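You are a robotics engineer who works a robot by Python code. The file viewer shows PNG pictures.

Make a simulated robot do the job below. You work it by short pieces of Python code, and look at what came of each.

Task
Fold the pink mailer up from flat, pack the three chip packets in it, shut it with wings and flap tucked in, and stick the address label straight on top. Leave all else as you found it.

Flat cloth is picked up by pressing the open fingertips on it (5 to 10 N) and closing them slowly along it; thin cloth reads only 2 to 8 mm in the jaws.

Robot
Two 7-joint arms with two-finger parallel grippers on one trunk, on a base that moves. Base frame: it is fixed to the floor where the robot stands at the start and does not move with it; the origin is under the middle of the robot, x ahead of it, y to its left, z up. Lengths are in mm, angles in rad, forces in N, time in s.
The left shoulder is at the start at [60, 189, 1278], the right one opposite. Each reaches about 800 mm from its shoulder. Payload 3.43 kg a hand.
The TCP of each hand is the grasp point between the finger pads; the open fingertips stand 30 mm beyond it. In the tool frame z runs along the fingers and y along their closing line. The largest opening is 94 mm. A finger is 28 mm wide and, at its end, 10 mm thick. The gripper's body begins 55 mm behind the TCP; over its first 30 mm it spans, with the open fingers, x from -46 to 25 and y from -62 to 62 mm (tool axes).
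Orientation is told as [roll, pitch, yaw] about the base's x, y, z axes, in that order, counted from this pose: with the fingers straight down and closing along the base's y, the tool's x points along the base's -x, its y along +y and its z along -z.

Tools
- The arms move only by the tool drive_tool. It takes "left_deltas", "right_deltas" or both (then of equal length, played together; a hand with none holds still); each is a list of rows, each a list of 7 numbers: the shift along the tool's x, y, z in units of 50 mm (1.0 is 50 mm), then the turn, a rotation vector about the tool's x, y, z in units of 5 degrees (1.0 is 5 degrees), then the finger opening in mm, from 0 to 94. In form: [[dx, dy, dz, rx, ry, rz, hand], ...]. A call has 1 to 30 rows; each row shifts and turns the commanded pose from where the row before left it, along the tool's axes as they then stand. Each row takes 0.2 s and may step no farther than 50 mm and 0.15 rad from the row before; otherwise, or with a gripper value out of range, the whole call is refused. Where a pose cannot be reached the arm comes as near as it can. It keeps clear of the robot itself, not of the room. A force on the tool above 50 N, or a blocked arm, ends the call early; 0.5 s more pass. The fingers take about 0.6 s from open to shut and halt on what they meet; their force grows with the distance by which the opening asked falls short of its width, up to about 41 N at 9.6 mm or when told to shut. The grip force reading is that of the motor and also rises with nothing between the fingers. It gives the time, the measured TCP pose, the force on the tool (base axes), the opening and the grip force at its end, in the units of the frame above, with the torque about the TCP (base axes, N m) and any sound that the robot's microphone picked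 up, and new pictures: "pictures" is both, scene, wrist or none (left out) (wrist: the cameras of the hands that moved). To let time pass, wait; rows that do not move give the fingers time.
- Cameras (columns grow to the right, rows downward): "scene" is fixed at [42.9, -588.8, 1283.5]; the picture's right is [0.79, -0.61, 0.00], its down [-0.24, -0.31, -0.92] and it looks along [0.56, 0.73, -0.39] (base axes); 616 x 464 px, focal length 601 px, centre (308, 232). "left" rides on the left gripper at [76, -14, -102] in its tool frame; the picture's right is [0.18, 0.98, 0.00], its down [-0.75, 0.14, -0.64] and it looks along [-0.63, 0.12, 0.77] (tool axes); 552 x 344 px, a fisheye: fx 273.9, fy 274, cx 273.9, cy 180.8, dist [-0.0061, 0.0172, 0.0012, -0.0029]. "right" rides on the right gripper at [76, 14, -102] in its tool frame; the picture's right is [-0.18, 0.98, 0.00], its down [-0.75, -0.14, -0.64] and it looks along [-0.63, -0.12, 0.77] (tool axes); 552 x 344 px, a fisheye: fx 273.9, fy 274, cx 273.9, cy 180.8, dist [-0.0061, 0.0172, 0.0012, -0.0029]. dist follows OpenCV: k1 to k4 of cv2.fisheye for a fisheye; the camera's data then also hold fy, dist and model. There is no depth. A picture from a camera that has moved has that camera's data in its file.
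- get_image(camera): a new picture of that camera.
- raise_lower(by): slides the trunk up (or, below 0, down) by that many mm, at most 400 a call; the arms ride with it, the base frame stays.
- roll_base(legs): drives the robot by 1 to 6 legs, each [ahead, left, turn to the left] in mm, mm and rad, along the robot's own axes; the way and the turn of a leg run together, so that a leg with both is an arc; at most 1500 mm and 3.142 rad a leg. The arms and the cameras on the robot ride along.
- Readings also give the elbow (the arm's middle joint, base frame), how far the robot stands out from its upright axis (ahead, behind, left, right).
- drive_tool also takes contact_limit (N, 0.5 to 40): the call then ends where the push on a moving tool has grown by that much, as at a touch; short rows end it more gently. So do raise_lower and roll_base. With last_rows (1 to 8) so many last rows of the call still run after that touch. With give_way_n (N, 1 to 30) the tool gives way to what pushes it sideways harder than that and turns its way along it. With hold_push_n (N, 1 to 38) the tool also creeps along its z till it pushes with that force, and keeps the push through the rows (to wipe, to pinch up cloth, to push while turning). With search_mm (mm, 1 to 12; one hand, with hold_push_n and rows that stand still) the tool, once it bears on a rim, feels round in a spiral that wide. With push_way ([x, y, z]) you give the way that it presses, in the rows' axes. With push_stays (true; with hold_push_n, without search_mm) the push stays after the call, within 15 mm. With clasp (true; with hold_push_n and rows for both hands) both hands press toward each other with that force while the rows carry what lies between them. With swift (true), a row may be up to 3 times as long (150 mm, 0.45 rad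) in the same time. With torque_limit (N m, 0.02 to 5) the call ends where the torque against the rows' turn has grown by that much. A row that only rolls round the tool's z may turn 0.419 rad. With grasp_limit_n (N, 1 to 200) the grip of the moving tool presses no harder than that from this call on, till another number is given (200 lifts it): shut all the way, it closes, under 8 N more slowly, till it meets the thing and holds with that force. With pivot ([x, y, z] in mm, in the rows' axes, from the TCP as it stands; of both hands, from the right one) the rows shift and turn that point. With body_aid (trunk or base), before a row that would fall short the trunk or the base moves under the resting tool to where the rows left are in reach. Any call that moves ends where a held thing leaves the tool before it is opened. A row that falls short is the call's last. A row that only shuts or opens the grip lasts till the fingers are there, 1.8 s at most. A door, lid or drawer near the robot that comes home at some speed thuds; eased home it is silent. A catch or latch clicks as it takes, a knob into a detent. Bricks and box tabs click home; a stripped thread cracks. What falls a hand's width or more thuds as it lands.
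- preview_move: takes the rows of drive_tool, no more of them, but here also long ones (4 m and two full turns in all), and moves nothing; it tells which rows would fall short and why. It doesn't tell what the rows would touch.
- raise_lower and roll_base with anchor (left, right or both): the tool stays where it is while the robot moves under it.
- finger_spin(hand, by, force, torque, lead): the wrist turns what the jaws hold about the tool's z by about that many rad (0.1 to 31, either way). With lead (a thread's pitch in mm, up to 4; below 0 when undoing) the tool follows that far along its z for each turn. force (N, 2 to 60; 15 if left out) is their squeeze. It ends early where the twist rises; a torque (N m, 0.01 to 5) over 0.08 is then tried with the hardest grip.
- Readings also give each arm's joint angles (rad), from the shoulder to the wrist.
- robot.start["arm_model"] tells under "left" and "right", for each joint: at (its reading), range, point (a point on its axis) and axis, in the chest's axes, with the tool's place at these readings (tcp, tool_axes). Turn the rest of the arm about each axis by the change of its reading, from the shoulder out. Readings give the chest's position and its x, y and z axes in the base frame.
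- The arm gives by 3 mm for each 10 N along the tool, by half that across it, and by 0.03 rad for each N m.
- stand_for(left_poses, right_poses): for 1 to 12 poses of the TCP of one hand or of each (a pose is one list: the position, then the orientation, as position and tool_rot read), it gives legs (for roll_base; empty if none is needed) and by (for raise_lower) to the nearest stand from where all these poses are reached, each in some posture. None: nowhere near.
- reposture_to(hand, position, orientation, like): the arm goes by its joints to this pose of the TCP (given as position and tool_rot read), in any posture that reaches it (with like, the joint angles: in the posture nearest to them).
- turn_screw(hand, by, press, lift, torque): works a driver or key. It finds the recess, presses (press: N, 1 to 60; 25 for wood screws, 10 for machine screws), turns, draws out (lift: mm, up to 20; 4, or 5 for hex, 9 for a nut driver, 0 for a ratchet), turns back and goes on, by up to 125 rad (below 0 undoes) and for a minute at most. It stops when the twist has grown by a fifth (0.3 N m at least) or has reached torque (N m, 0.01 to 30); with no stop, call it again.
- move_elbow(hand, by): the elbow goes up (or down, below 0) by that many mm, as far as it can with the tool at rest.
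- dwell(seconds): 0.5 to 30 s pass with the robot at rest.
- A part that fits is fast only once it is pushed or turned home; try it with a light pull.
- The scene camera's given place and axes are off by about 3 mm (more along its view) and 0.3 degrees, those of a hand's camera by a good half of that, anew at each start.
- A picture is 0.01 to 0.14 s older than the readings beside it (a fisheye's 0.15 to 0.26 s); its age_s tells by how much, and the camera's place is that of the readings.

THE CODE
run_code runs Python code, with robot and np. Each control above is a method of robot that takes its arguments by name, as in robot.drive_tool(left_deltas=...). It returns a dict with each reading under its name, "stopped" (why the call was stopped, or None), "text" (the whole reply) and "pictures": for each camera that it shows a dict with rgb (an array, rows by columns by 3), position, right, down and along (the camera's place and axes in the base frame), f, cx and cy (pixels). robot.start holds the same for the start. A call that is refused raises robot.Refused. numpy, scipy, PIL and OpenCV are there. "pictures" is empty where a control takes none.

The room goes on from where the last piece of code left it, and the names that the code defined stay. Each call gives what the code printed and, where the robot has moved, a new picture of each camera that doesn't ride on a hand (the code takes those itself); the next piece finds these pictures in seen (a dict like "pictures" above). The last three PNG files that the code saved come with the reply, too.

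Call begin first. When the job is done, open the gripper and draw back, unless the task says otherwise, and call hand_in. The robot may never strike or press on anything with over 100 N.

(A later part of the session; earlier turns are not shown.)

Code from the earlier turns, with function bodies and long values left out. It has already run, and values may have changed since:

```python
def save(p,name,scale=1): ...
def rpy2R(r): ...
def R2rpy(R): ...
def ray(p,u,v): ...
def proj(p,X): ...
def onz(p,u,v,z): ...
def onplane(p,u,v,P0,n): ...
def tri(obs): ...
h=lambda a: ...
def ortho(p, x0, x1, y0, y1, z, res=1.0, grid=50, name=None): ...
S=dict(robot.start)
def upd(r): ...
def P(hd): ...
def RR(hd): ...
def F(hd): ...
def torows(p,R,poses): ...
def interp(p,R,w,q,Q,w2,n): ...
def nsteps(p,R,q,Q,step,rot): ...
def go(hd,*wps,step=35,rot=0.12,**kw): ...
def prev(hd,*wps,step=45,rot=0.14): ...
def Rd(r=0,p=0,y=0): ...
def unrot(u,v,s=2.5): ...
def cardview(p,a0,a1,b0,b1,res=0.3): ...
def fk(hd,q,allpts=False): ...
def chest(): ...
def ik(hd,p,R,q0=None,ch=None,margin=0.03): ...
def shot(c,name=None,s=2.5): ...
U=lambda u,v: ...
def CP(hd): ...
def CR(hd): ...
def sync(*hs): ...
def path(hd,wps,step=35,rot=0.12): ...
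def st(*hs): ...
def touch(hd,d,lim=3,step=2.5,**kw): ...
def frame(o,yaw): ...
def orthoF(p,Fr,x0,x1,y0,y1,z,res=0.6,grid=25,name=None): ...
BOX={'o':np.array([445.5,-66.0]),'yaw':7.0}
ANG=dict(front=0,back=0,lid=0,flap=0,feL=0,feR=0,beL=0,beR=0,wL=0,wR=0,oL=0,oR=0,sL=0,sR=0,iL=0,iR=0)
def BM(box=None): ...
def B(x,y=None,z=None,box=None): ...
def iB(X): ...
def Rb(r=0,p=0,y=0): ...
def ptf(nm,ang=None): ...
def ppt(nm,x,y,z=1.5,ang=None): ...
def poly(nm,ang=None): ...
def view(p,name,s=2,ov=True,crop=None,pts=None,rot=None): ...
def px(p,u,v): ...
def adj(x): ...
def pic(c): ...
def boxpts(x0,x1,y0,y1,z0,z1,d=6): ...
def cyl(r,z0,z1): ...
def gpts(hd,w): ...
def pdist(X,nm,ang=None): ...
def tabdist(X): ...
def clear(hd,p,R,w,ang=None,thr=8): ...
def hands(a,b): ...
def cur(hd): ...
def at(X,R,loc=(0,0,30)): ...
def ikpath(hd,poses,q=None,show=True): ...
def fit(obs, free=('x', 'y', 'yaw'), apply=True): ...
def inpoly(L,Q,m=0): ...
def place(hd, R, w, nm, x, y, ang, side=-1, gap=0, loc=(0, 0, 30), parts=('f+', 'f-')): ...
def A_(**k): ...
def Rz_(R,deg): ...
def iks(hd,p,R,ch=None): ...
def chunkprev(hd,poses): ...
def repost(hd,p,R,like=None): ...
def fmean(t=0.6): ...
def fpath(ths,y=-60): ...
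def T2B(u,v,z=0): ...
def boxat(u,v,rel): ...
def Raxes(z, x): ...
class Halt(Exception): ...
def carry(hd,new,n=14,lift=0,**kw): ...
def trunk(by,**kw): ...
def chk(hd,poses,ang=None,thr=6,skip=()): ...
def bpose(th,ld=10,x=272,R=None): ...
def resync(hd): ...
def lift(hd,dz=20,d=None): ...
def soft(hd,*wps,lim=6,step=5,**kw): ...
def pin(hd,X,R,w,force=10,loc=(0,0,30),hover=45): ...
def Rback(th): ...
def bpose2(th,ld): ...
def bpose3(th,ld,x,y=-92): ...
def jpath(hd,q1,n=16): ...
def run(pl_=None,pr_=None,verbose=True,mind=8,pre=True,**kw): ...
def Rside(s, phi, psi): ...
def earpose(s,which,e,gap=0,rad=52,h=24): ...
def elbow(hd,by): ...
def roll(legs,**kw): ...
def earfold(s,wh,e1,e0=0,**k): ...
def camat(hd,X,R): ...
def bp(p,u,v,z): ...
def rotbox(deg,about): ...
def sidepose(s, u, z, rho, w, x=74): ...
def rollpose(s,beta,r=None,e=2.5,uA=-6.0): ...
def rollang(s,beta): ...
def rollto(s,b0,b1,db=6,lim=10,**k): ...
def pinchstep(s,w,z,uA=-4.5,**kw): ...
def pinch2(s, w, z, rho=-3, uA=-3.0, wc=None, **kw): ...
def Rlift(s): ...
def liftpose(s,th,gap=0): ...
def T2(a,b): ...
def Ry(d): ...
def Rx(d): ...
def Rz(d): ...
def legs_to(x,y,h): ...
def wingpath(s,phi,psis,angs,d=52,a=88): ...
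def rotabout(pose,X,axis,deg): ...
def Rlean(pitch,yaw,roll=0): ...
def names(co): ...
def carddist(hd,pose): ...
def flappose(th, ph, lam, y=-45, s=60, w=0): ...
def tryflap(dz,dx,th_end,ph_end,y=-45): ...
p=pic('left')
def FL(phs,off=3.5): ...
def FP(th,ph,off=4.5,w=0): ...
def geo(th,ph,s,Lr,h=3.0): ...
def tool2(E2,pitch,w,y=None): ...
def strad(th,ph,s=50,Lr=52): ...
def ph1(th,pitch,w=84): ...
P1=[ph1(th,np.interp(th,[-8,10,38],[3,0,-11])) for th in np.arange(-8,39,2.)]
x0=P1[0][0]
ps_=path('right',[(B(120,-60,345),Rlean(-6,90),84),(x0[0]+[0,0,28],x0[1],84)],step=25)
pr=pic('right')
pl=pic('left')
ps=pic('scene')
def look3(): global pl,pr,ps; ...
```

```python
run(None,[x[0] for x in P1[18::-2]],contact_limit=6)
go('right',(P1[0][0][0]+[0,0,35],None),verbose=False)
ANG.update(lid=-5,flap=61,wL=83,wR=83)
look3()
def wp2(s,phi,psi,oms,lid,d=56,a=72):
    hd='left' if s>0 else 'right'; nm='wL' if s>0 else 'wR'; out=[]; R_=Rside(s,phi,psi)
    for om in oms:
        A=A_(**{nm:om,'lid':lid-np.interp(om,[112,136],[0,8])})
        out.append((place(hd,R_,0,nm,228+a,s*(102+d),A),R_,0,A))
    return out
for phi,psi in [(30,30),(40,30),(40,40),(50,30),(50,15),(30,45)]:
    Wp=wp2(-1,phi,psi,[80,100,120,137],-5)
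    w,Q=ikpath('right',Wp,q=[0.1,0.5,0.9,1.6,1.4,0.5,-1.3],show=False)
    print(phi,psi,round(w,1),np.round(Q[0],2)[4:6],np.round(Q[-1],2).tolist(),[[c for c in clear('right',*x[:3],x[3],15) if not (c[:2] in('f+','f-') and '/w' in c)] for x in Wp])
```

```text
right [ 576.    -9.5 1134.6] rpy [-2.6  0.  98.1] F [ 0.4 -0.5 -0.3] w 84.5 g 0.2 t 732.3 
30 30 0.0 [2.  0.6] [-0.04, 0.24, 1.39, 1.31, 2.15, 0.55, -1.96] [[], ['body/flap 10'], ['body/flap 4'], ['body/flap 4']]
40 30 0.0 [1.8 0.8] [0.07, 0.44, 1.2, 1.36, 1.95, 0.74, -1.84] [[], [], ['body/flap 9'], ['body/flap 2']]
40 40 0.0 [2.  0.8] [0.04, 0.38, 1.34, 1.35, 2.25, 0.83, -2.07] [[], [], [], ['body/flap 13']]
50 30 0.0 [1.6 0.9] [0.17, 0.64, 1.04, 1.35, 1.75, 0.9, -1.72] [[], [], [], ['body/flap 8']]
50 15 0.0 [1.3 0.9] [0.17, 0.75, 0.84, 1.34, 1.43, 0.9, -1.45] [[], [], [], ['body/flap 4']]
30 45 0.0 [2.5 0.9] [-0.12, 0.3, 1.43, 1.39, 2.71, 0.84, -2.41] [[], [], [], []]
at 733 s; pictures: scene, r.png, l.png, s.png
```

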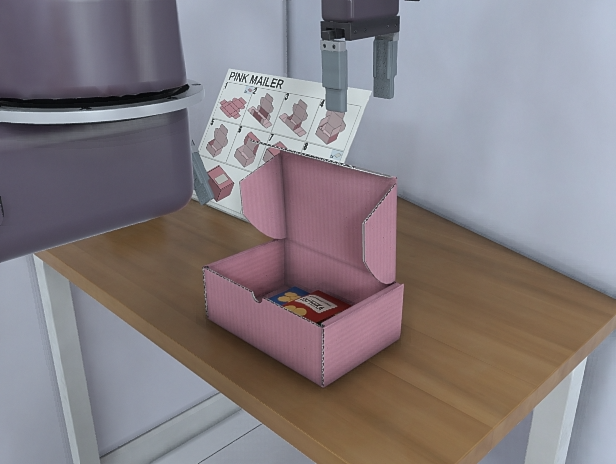

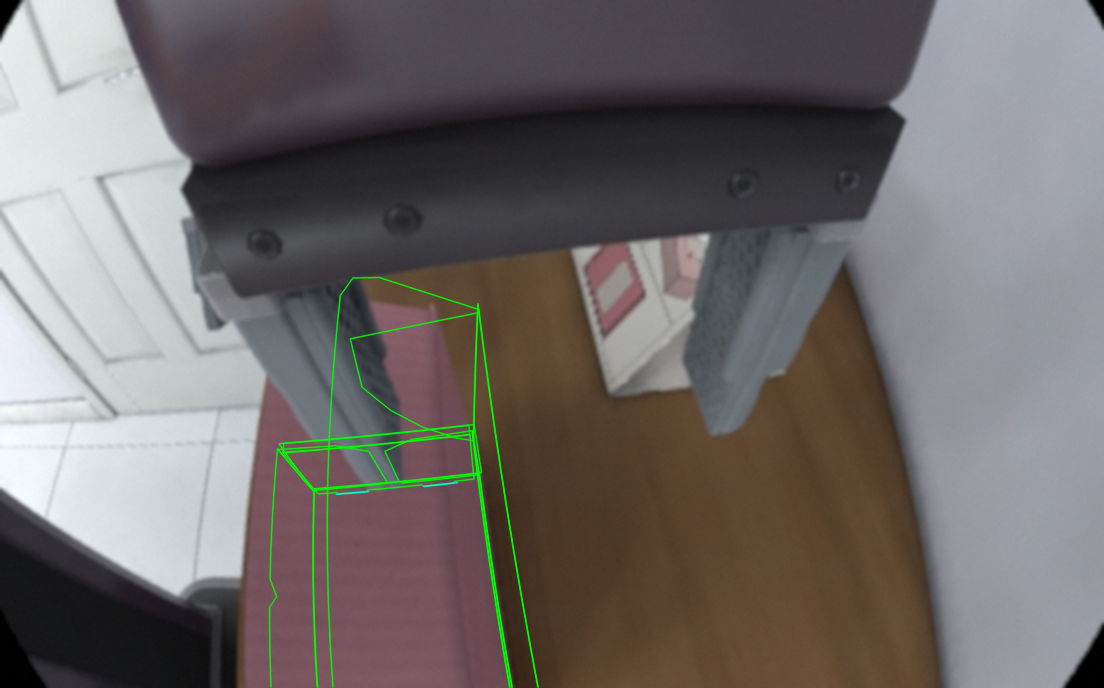

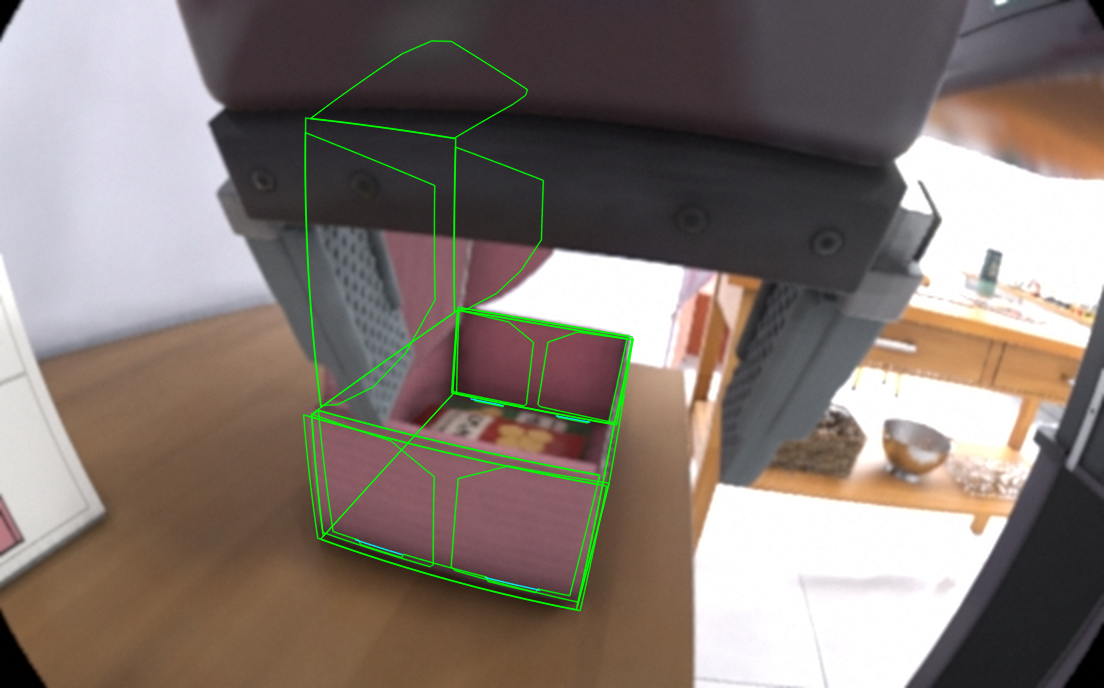

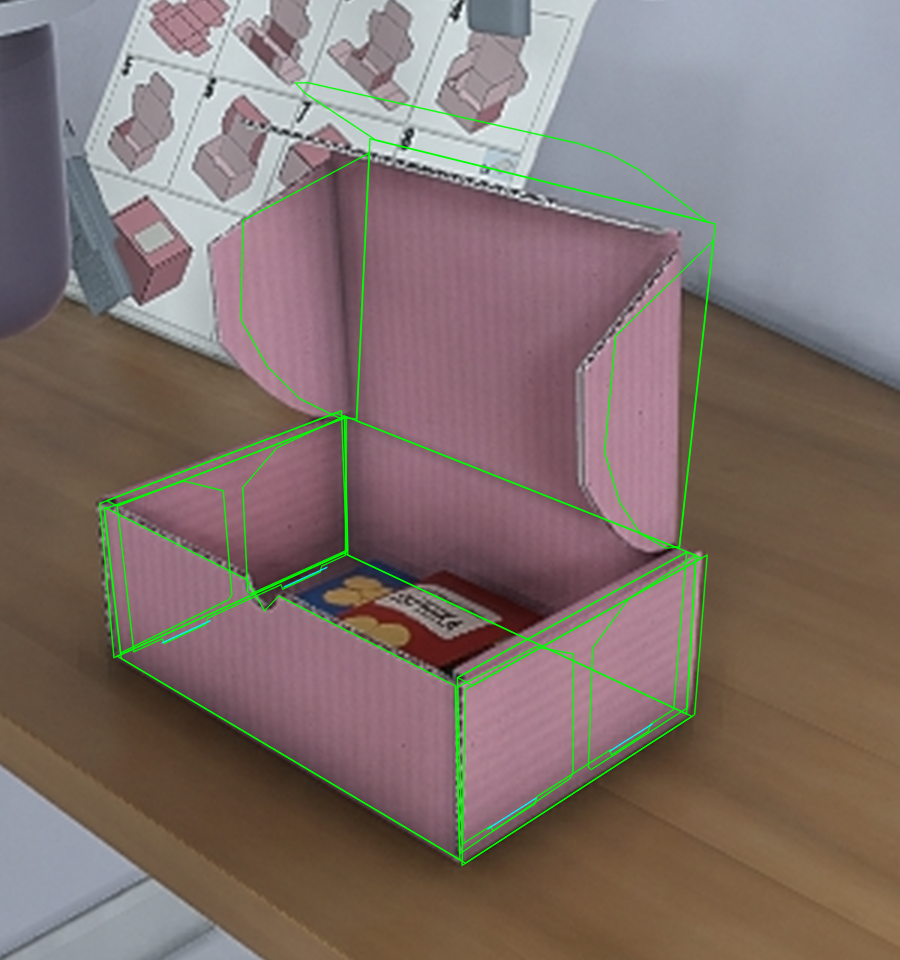

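```python
fit([(ps,582,370,'wR',340,-174),(ps,584,483,'wR',292,-174),(ps,211,246,'wL',340,174),(ps,215,338,'wL',292,174),(ps,680,232,'lid',373,-102),(ps,240,119,'flap',441,91)],free=('lid','wL','wR','flap'))
Rg=Rb(0,-24,0); pg=B(24,110,76)
ps_=path('left',[(B(-10,175,175),Rb(-15,-15,-20),60),(pg+Rg[:,2]*-75,Rg,40)])
chk('left',ps_+[(pg,Rg,40)],thr=12); ikpath('left',ps_+[(pg,Rg,40)])
go('right',(B(110,-150,320),Rlean(-10,45),0),verbose=False)
run(ps_,None); print(S['left_joint angles'])
p=pic('left'); view(p,'l.png',2)
```

```text
fit [399.5 -19.1] 8.1 {'lid': 3.8, 'wL': 76.9, 'wR': 84.4, 'flap': 64.3} res [0.9 0.2 1.9 1.7 1.3 3.2]
left rows 16 near: [(15, ['f-/front 7'])]
left worst 40.2 last q [-0.19, 0.4, 1.63, 1.07, 2.83, 0.3, -2.65]
Traceback (most recent call last):
  File "code173", line 7, in <module>
    run(ps_,None); print(S['left_joint angles'])
    ~~~^^^^^^^^^^
  File "code55", line 9, in run
    if 'every row is in reach' not in t: raise Halt('preview: '+t)
                                         ^^^^^^^^^^^^^^^^^^^^^^^^^
Halt: preview: left hand would fall short: row 14, 15 (row 14: joint 3, 5 at its end (1 is at the shoulder); short by 13.0 mm and 0.105 rad; another posture of the arm reaches the last pose; with body_aid the robot looks for a place from which the rows are in reach)
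at 735 s; pictures: scene
```

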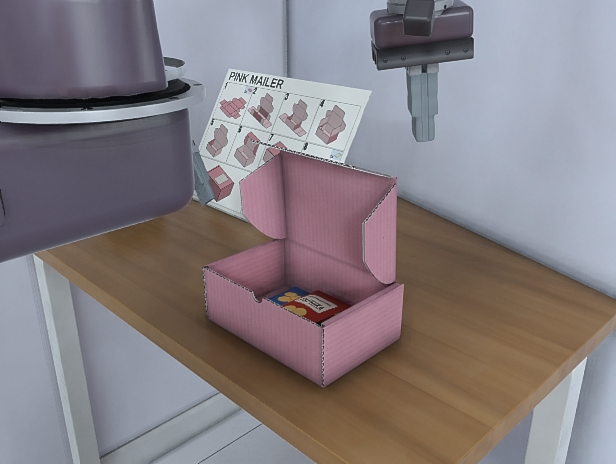

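```python
Rg=Rlean(0,-90,-20); pg=B(0,72,80)
ps_=path('left',[(B(0,150,185),Rg,30),(pg+Rg[:,2]*-70,Rg,30)])
chk('left',ps_+[(pg,Rg,30)],thr=12); ikpath('left',ps_+[(pg,Rg,30)])
run(ps_,None); print(S['left_joint angles'])
p=pic('left'); view(p,'l.png',2)
```

```text
left rows 6 near: [(4, ['body/wL 10']), (5, ['f-/front 11', 'body/wL 9'])]
left worst 0.0 last q [-0.19, 0.5, 1.48, 1.06, 1.5, 0.34, -2.84]
left [384.9  76.4 984.5] rpy [ -0.2 -19.9 -81.9] F [ 0.3  0.2 -0.1] w 29.9 g 0.1 t 736.8 
[-0.101, 0.225, 1.429, 1.339, 1.285, 0.363, -2.71]
at 737 s; pictures: scene, l.png
```

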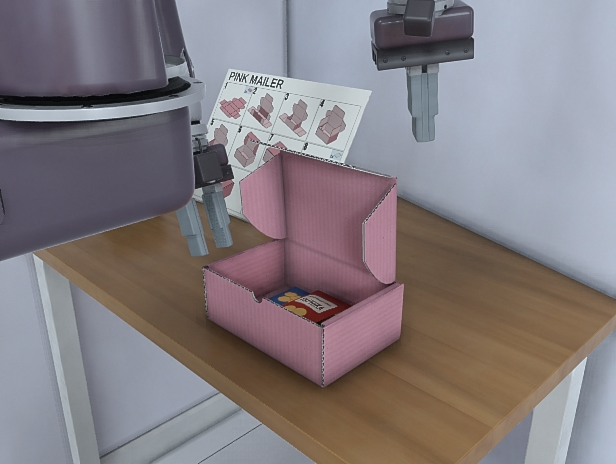

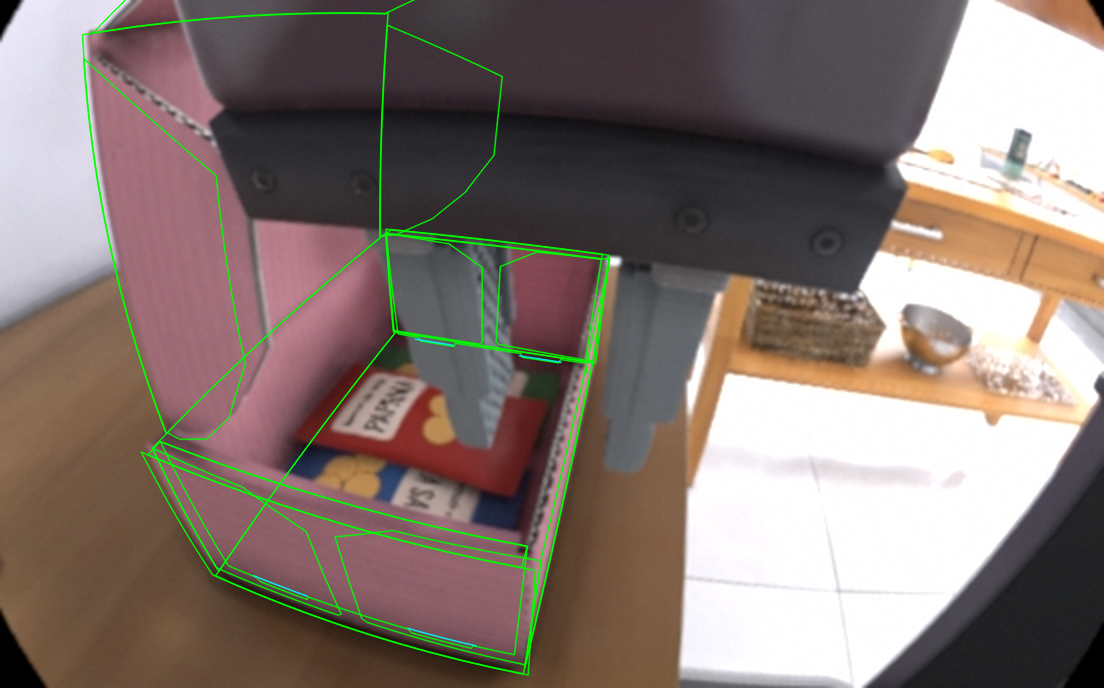

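```python
print(bp(p,527,548,82),bp(p,606,258,82))
pg=B(1.5,72,80)
soft('left',(pg,Rg,30),lim=4,step=7)
go('left',(None,None,15),(None,None,0),(None,None,0),grasp_limit_n=30)
ANG['wL']=83
Wp=wp2(-1,38,42,[82],3.8)
start=Wp[0][0]+BM()@[0,-14,0]; Rw=Wp[0][1]
ps_=path('right',[(B(70,-200,260),Rside(-1,30,20),0),(start+BM()@[-5,-40,15],Rw,0),(start,Rw,0)],step=30,rot=0.1)
chk('right',ps_,thr=10); ikpath('right',ps_); print(min(hands(cur('left'),x) for x in ps_))
run(None,ps_)
pr=pic('right'); view(pr,'r.png',2)
ps=pic('scene'); view(ps,'s.png',3,crop=(170,100,470,420));
```

```text
[  1.8 107.8  82. ] [  -1.  -110.8   82. ]
left [392.5  53.1 917.9] rpy [ -0.3 -20.1 -81.9] F [-0.4 -0.2 -0.1] w 29.9 g 0.0 t 740.2 
left [392.4  52.  917.3] rpy [ -0.2 -19.9 -82. ] F [0.9 0.  0.2] w 6.9 g 35.5 t 741.7 
right rows 17 near: []
right worst 0.0 last q [0.32, 0.54, 1.18, 1.53, 2.17, 0.93, -2.33]
175
right [ 493.4 -161.1 1006.7] rpy [ 43.7 -27.2 -15.5] F [-0.2 -0.4 -0.3] w 0.1 g 28.8 t 746.1
at 746 s; pictures: scene, r.png, s.png
```

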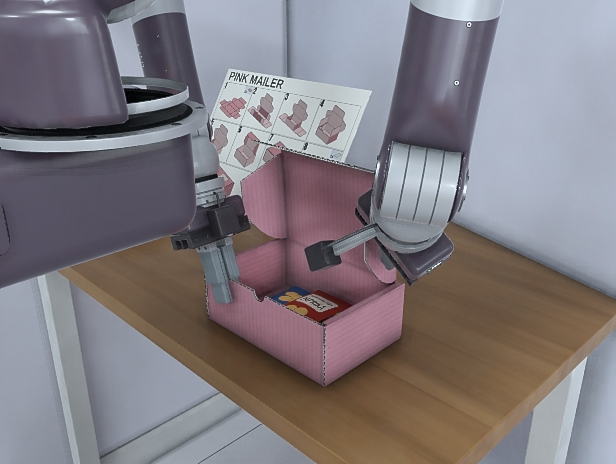

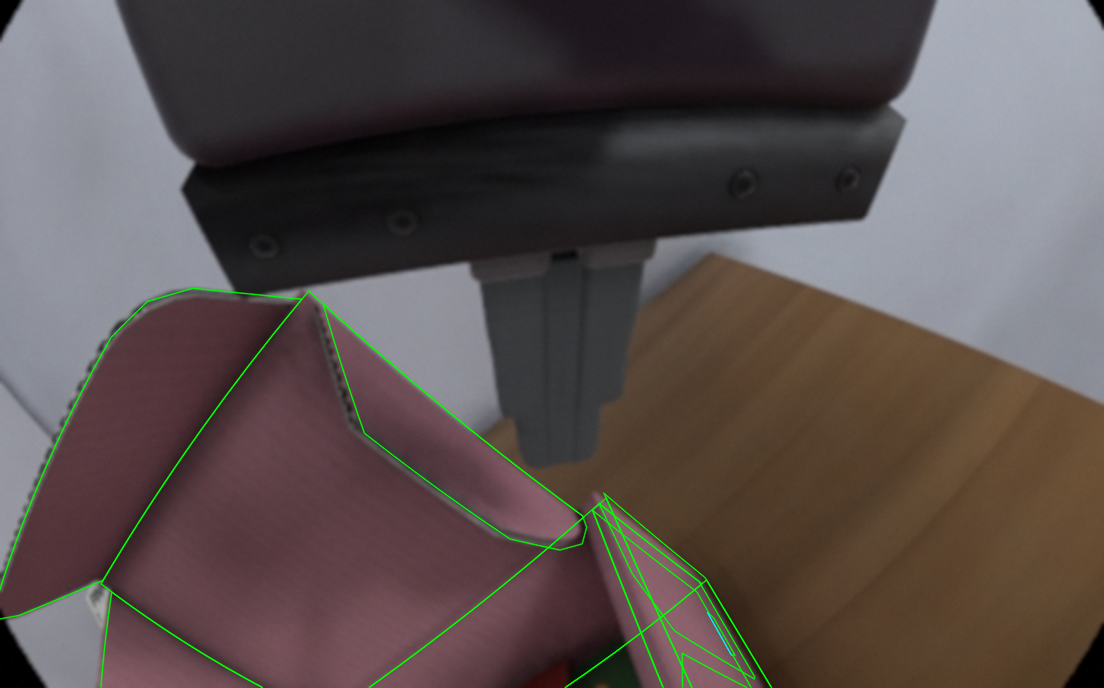

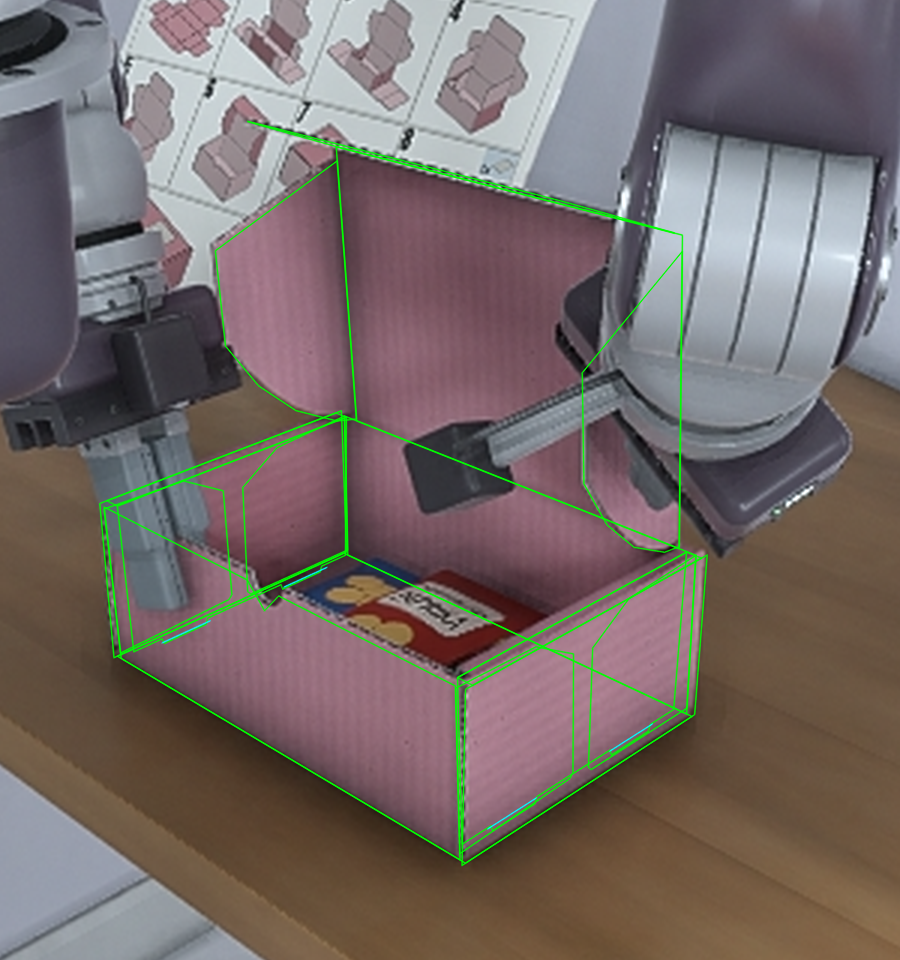

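```python
Wp=wp2(-1,38,42,np.arange(82,129,4.6),3.8)
print([[c for c in clear('right',*x[:3],x[3],10) if not (c[:2] in('f+','f-') and '/w' in c)] for x in Wp], min(hands(cur('left'),x[:3]) for x in Wp))
run(None,[w[:3] for w in Wp],contact_limit=8); ANG.update(Wp[-1][3]); st('left')
pr=pic('right'); view(pr,'r.png',2)
ps=pic('scene'); view(ps,'s.png',3,crop=(170,100,470,420));
```

```text
[[], [], [], [], [], [], [], ['body/flap 10'], ['body/flap 8'], ['body/flap 7'], ['body/flap 6']] 113
right [ 493.8  -98.1 1012.8] rpy [ 44.1 -27.2 -15.9] F [ 0.5 -1.4 -0.8] w 0.1 g 28.9 t 749.2 
left [392.2  52.8 917.2] rpy [ -0.3 -20.3 -81.4] F [-0.4  2.1 -0.1] w 6.9 g 35.1 t 749.2
at 749 s; pictures: scene, r.png, s.png
```

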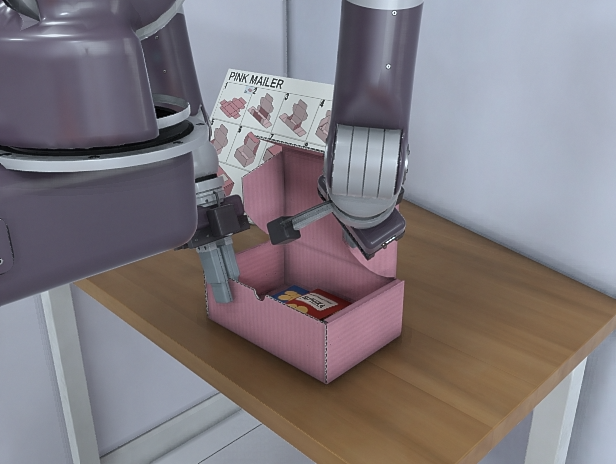

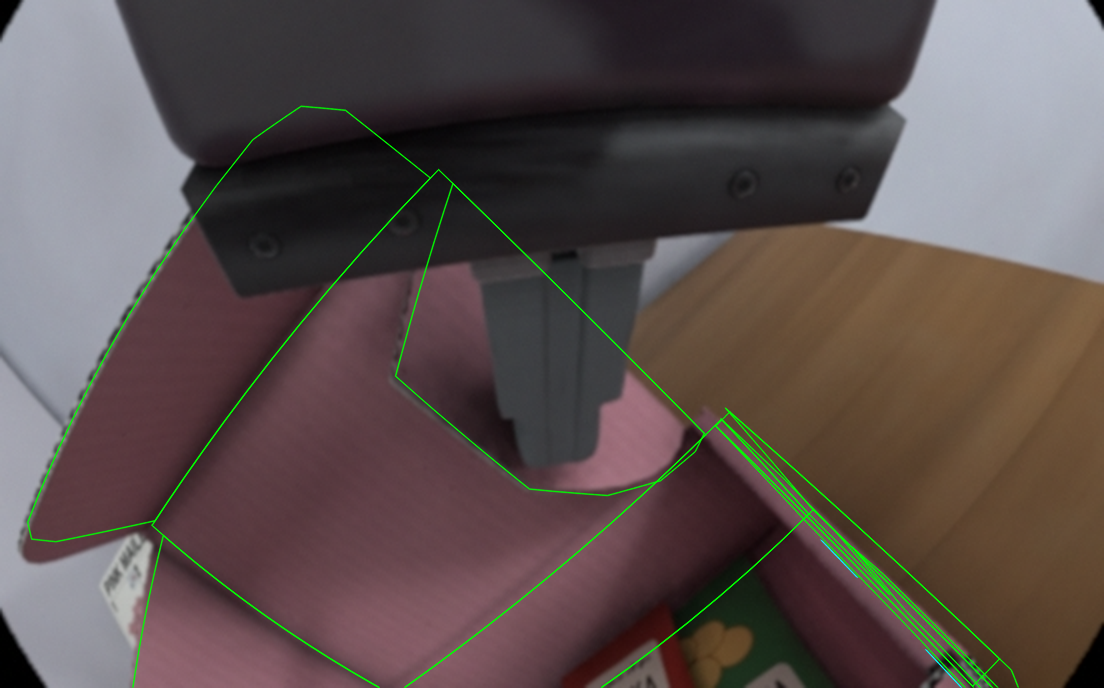

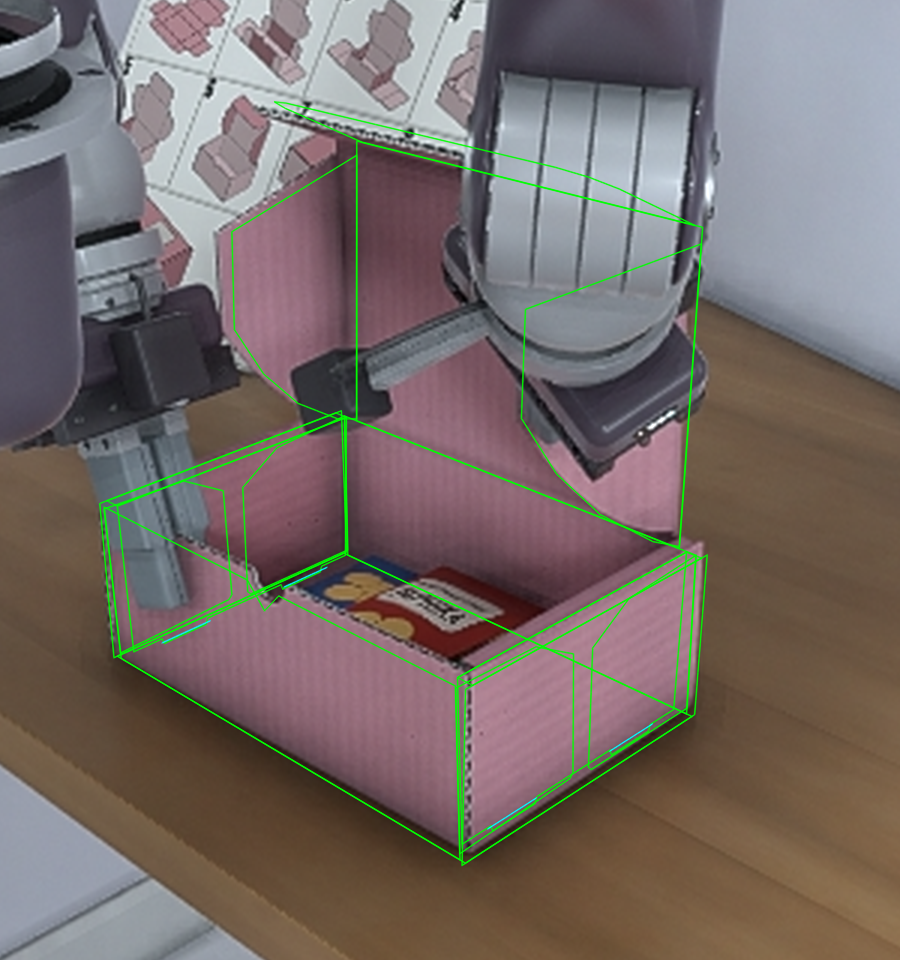

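```python
BOX0=dict(o=BOX['o'].copy(),yaw=BOX['yaw'])
fit([(pr,393,377,'wR',340,-174),(pr,522,487,'wR',292,-174),(pr,688,428,'wR',229,-102),(pr,151,538,'lid',373,102)],free=('x','y','yaw','lid','wR'))
R_=Rside(-1,38,42); om0=ANG['wR']; l0=ANG['lid']
cur_model=place('right',R_,0,'wR',300,-158,ANG); off=CP('right')-cur_model; print('offset',off)
Wp=[]
for t in (0.33,0.66,1):
    A=A_(wR=om0+t*(137-om0),lid=l0-3*t); Wp.append((place('right',R_,0,'wR',300,-158,A)+off,R_,0,A))
print([[c for c in clear('right',*x[:3],x[3],10) if not (c[:2] in('f+','f-') and '/w' in c)] for x in Wp])
run(None,[w[:3] for w in Wp],contact_limit=8); ANG.update(Wp[-1][3]); st('left')
pr=pic('right'); view(pr,'r.png',2)
```

```text
fit [405.4 -21.9] 10.9 {'lid': -0.1, 'wR': 130.4} res [0.7 0.7 0.6 3.4]
offset [-8.2 -3.5  1.3]
[['body/flap 10'], ['body/flap 10'], ['body/flap 9']]
right [ 501.3  -90.3 1014.3] rpy [ 43.9 -27.1 -13.2] F [ 0.3 -2.  -0.8] w 0.1 g 29.0 t 750.2 
left [392.2  52.9 917.3] rpy [ -0.3 -20.3 -81.3] F [ 0.1  2.4 -0.1] w 6.9 g 35.0 t 750.2
at 750 s; pictures: scene, r.png
```

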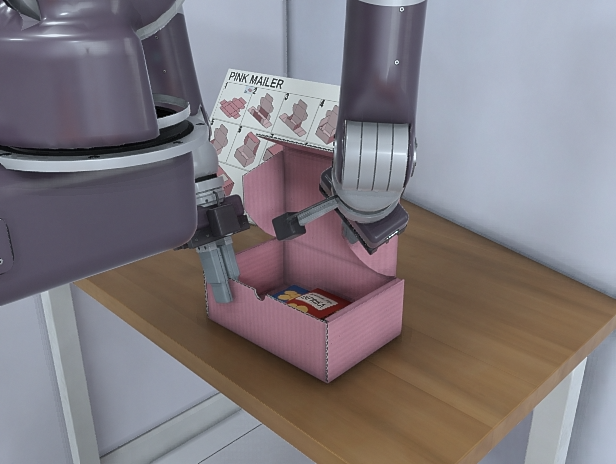

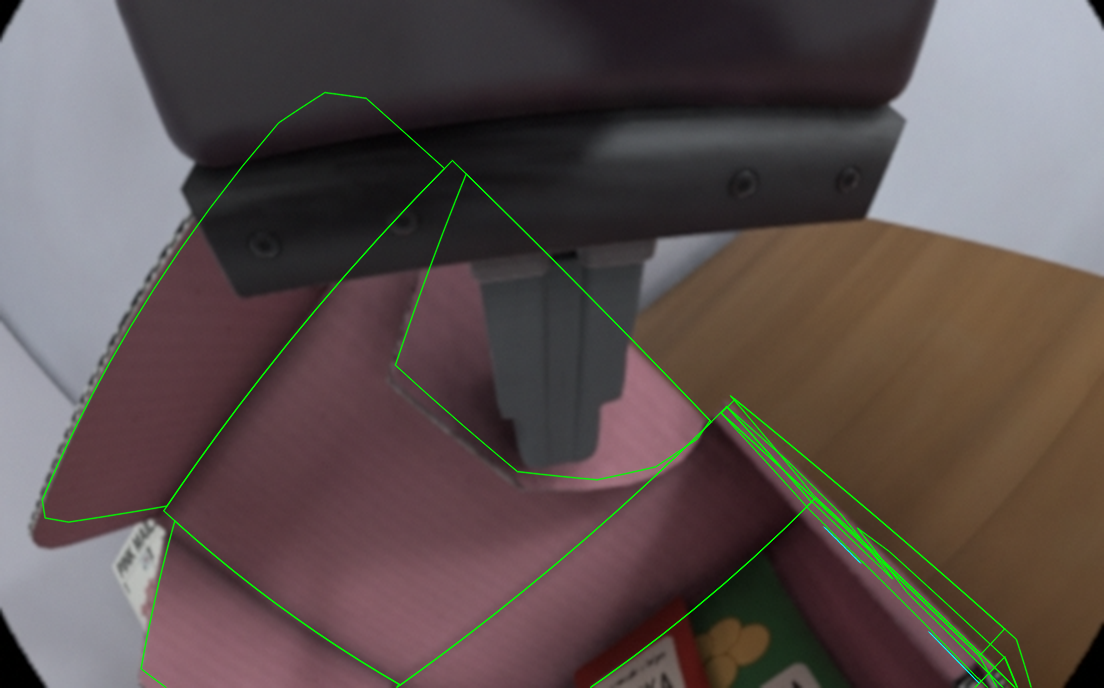

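```python
deep=cur('right')
BOX.update(BOX0)
Wp=wp2(-1,38,42,np.arange(122,80,-8),2)
run(None,[w[:3] for w in Wp]); go('right',(CP('right')+BM()@[-3,-22,5],None),verbose=False)
ANG.update(lid=0,wR=92)
pr=pic('right'); view(pr,'r.png',2)
ps=pic('scene'); view(ps,'s.png',3,crop=(170,100,470,420));
```

```text
right [ 493.5 -148.2 1009.3] rpy [ 44.  -27.1 -15.8] F [-0.4 -0.4 -0.3] w 0.1 g 28.4 t 751.8
at 752 s; pictures: scene, r.png, s.png
```

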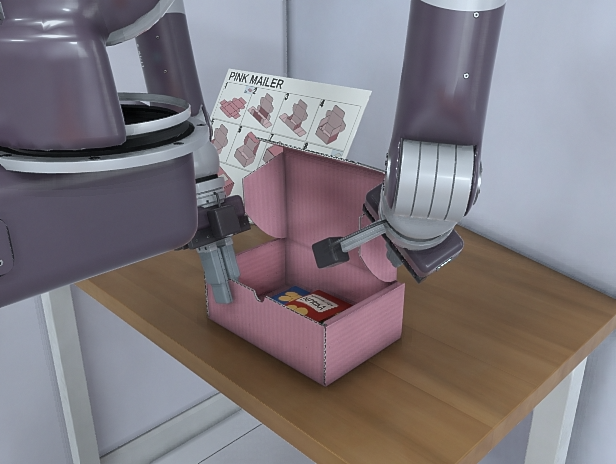

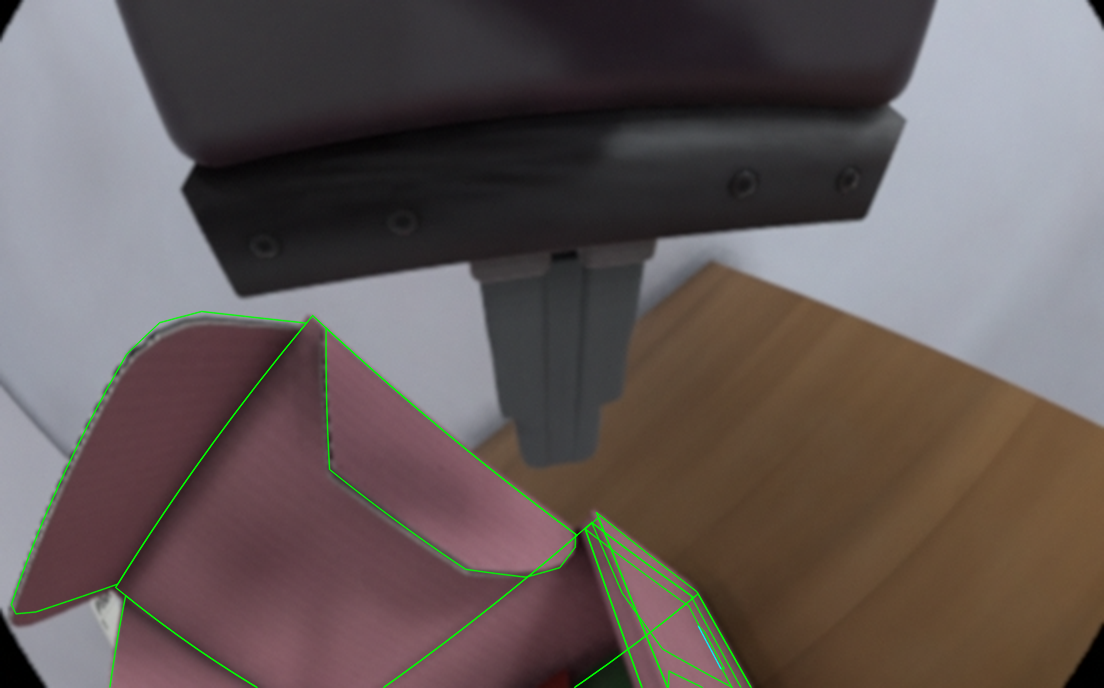

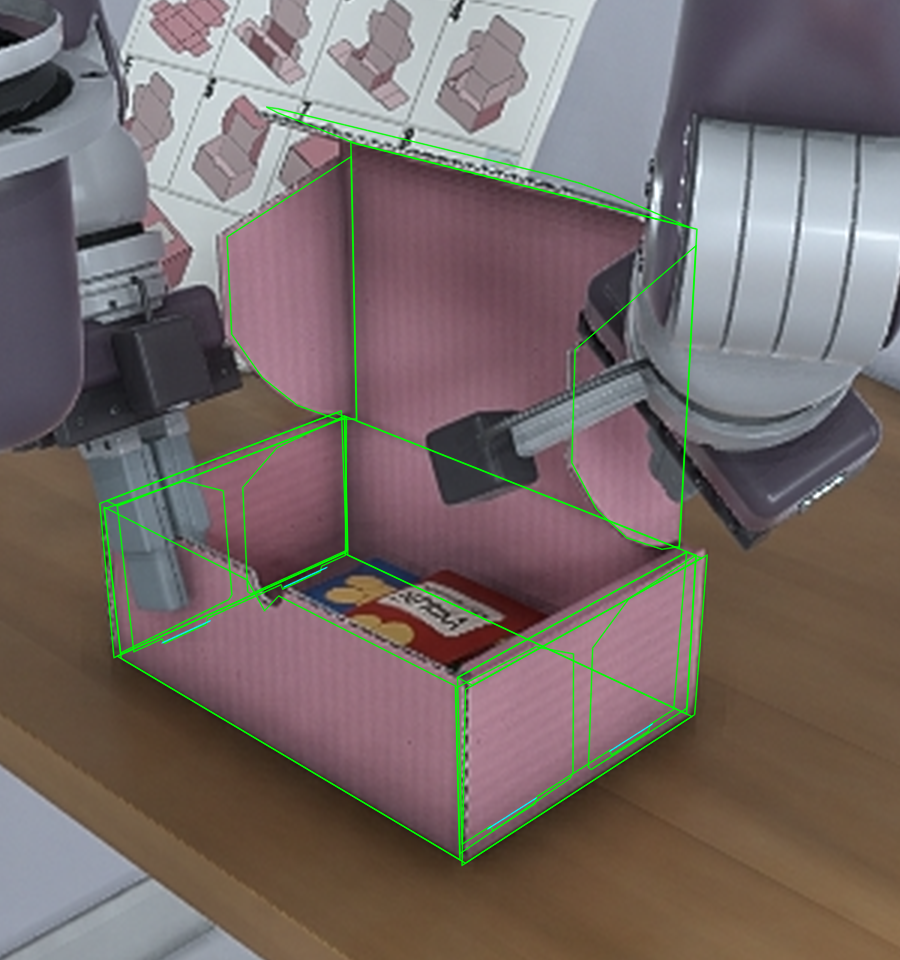

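```python
ANG.update(wR=93,lid=0.3)
go('left',(None,None,30),(None,None,30),verbose=False)
go('left',(CP('left')-CR('left')[:,2]*70,None,30),(B(10,200,220),Rside(1,25,10),0),step=20,rot=0.1,verbose=False)
Rg=Rlean(0,90,20); pg=B(0,-72,80)
ps_=path('right',[(B(20,-190,200),Rside(-1,30,15),30),(B(0,-150,185),Rg,30),(pg+Rg[:,2]*-70,Rg,30)],rot=0.1)
chk('right',ps_+[(pg,Rg,30)],thr=10); ikpath('right',ps_+[(pg,Rg,30)])
run(None,ps_); print(S['right_joint angles'],S['left_joint angles'])
pr=pic('right'); view(pr,'r.png',2)
```

```text
right rows 25 near: []
right worst 0.0 last q [-0.16, 0.52, 1.32, 1.24, 1.55, 0.34, -2.97]
right [ 413.5 -111.5  984.3] rpy [ -0.1 -19.8  98.1] F [ 0.   0.  -0.4] w 30.2 g 0.1 t 762.9 
[-0.073, 0.229, 1.288, 1.478, 1.239, 0.365, -2.731] [0.365, 0.225, 0.873, 1.943, 1.391, 0.473, -1.676]
at 763 s; pictures: scene, r.png
```

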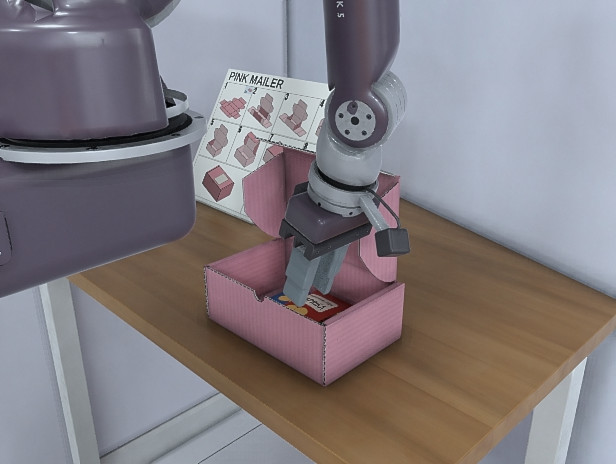

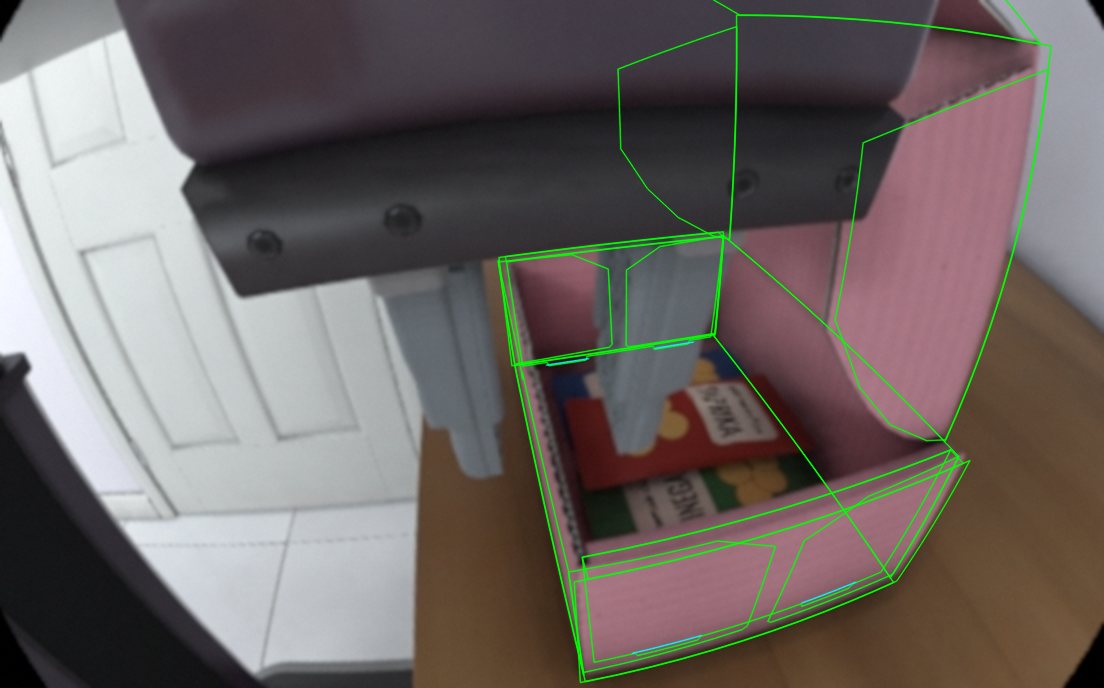

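```python
pg=B(1.5,-70,80)
soft('right',(pg,Rg,30),lim=4,step=7)
go('right',(None,None,15),(None,None,0),(None,None,0),grasp_limit_n=30)
Wp=wp2(1,38,42,[82],0.3)
start=Wp[0][0]+BM()@[0,16,0]; Rw=Wp[0][1]
ps_=path('left',[(start+BM()@[-10,30,20],Rw,0),(start,Rw,0)],step=30,rot=0.1)
chk('left',ps_,thr=10); ikpath('left',ps_); print(min(hands(x,cur('right')) for x in ps_))
run(ps_,None)
pl=pic('left'); view(pl,'l.png',2)
```

```text
right [410.5 -89.2 919.2] rpy [ -0.3 -19.9  98.1] F [-0.1 -0.2 -0.1] w 30.2 g 0.1 t 767.0 
right [410.1 -88.  918.1] rpy [ -0.2 -20.1  98. ] F [ 0.4  0.2 -0.3] w 6.7 g 34.4 t 768.4 
left rows 8 near: []
left worst 0.0 last q [0.28, 0.27, 1.39, 1.49, 2.17, 0.88, -2.22]
176
left [ 452.2  147.6 1011.1] rpy [-43.9 -26.9  32.1] F [0.2 0.8 0.3] w 0.0 g 26.1 t 770.5
at 770 s; pictures: scene, l.png
```

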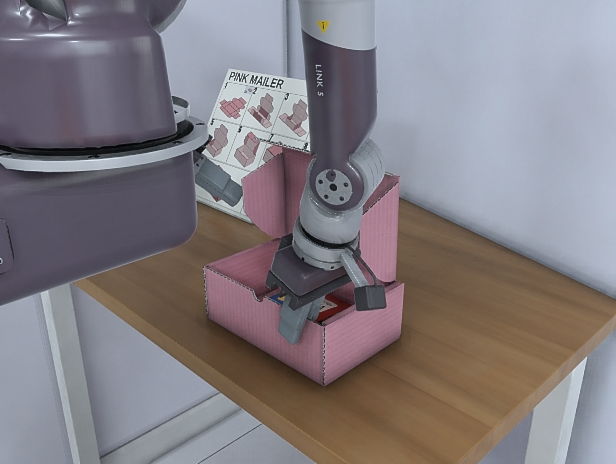

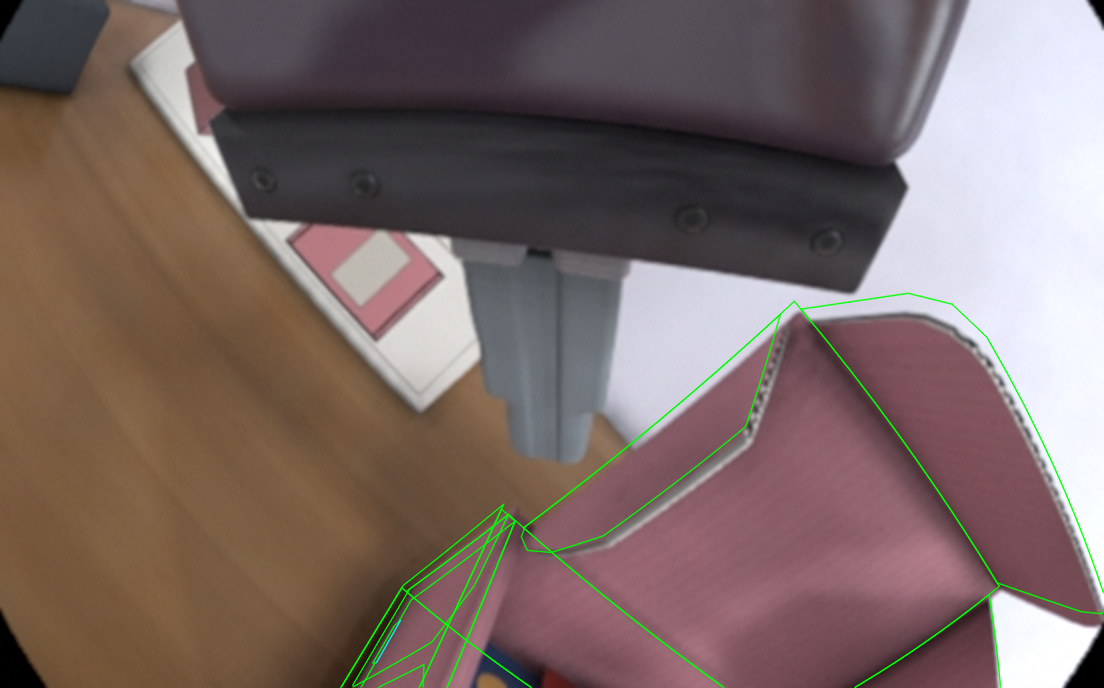

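```python
BOX0=dict(o=BOX['o'].copy(),yaw=BOX['yaw'])
fit([(pl,750,440,'wL',340,174),(pl,611,545,'wL',292,174),(pl,803,313,'lid',373,102),(pl,530,532,'wL',229,102),(pl,1001,588,'lid',373,-102)],free=('x','y','lid','wL'))
Wp=wp2(1,38,42,np.arange(82,129,4.6),2.5)
e_=Wp[-1]; ext=[(e_[0]+BM()@np.array([8.5,-6.8,1.5])*t,e_[1],0) for t in (0.33,0.66,1,1)]
print([[c for c in clear('left',*x[:3],x[3],8) if not (c[:2] in('f+','f-') and '/w' in c)] for x in Wp], min(hands(x[:3],cur('right')) for x in Wp+ext))
run([w[:3] for w in Wp]+ext,None,contact_limit=8); ANG.update(wL=135,lid=-3); st('right')
pl=pic('left'); view(pl,'l0.png',2)
Wp=wp2(1,38,42,np.arange(122,80,-8),1)
run([w[:3] for w in Wp],None); go('left',(CP('left')+BM()@[-3,22,5],None),verbose=False)
ANG.update(lid=0,wL=93)
pl=pic('left'); view(pl,'l.png',2)
```

```text
fit [401.  -23.3] 8.1 {'lid': 0.8, 'wL': 82.6} res [0.8 0.2 1.3 1.  1.2]
[[], [], [], [], [], [], [], [], [], [], ['body/flap 7']] 104
left [ 479.2   72.9 1014.2] rpy [-43.6 -27.1  31.8] F [-1.4  2.9 -0.6] w 0.0 g 26.0 t 774.5 
right [412.2 -89.3 918.9] rpy [ -0.2 -20.5  97.3] F [-0.4 -3.   0. ] w 6.8 g 34.9 t 774.5 
left [ 456.1  128.6 1011.1] rpy [-43.7 -27.2  31.6] F [0.3 0.1 0.2] w 0.0 g 26.0 t 776.2
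at 777 s; pictures: scene, l0.png, l.png
```

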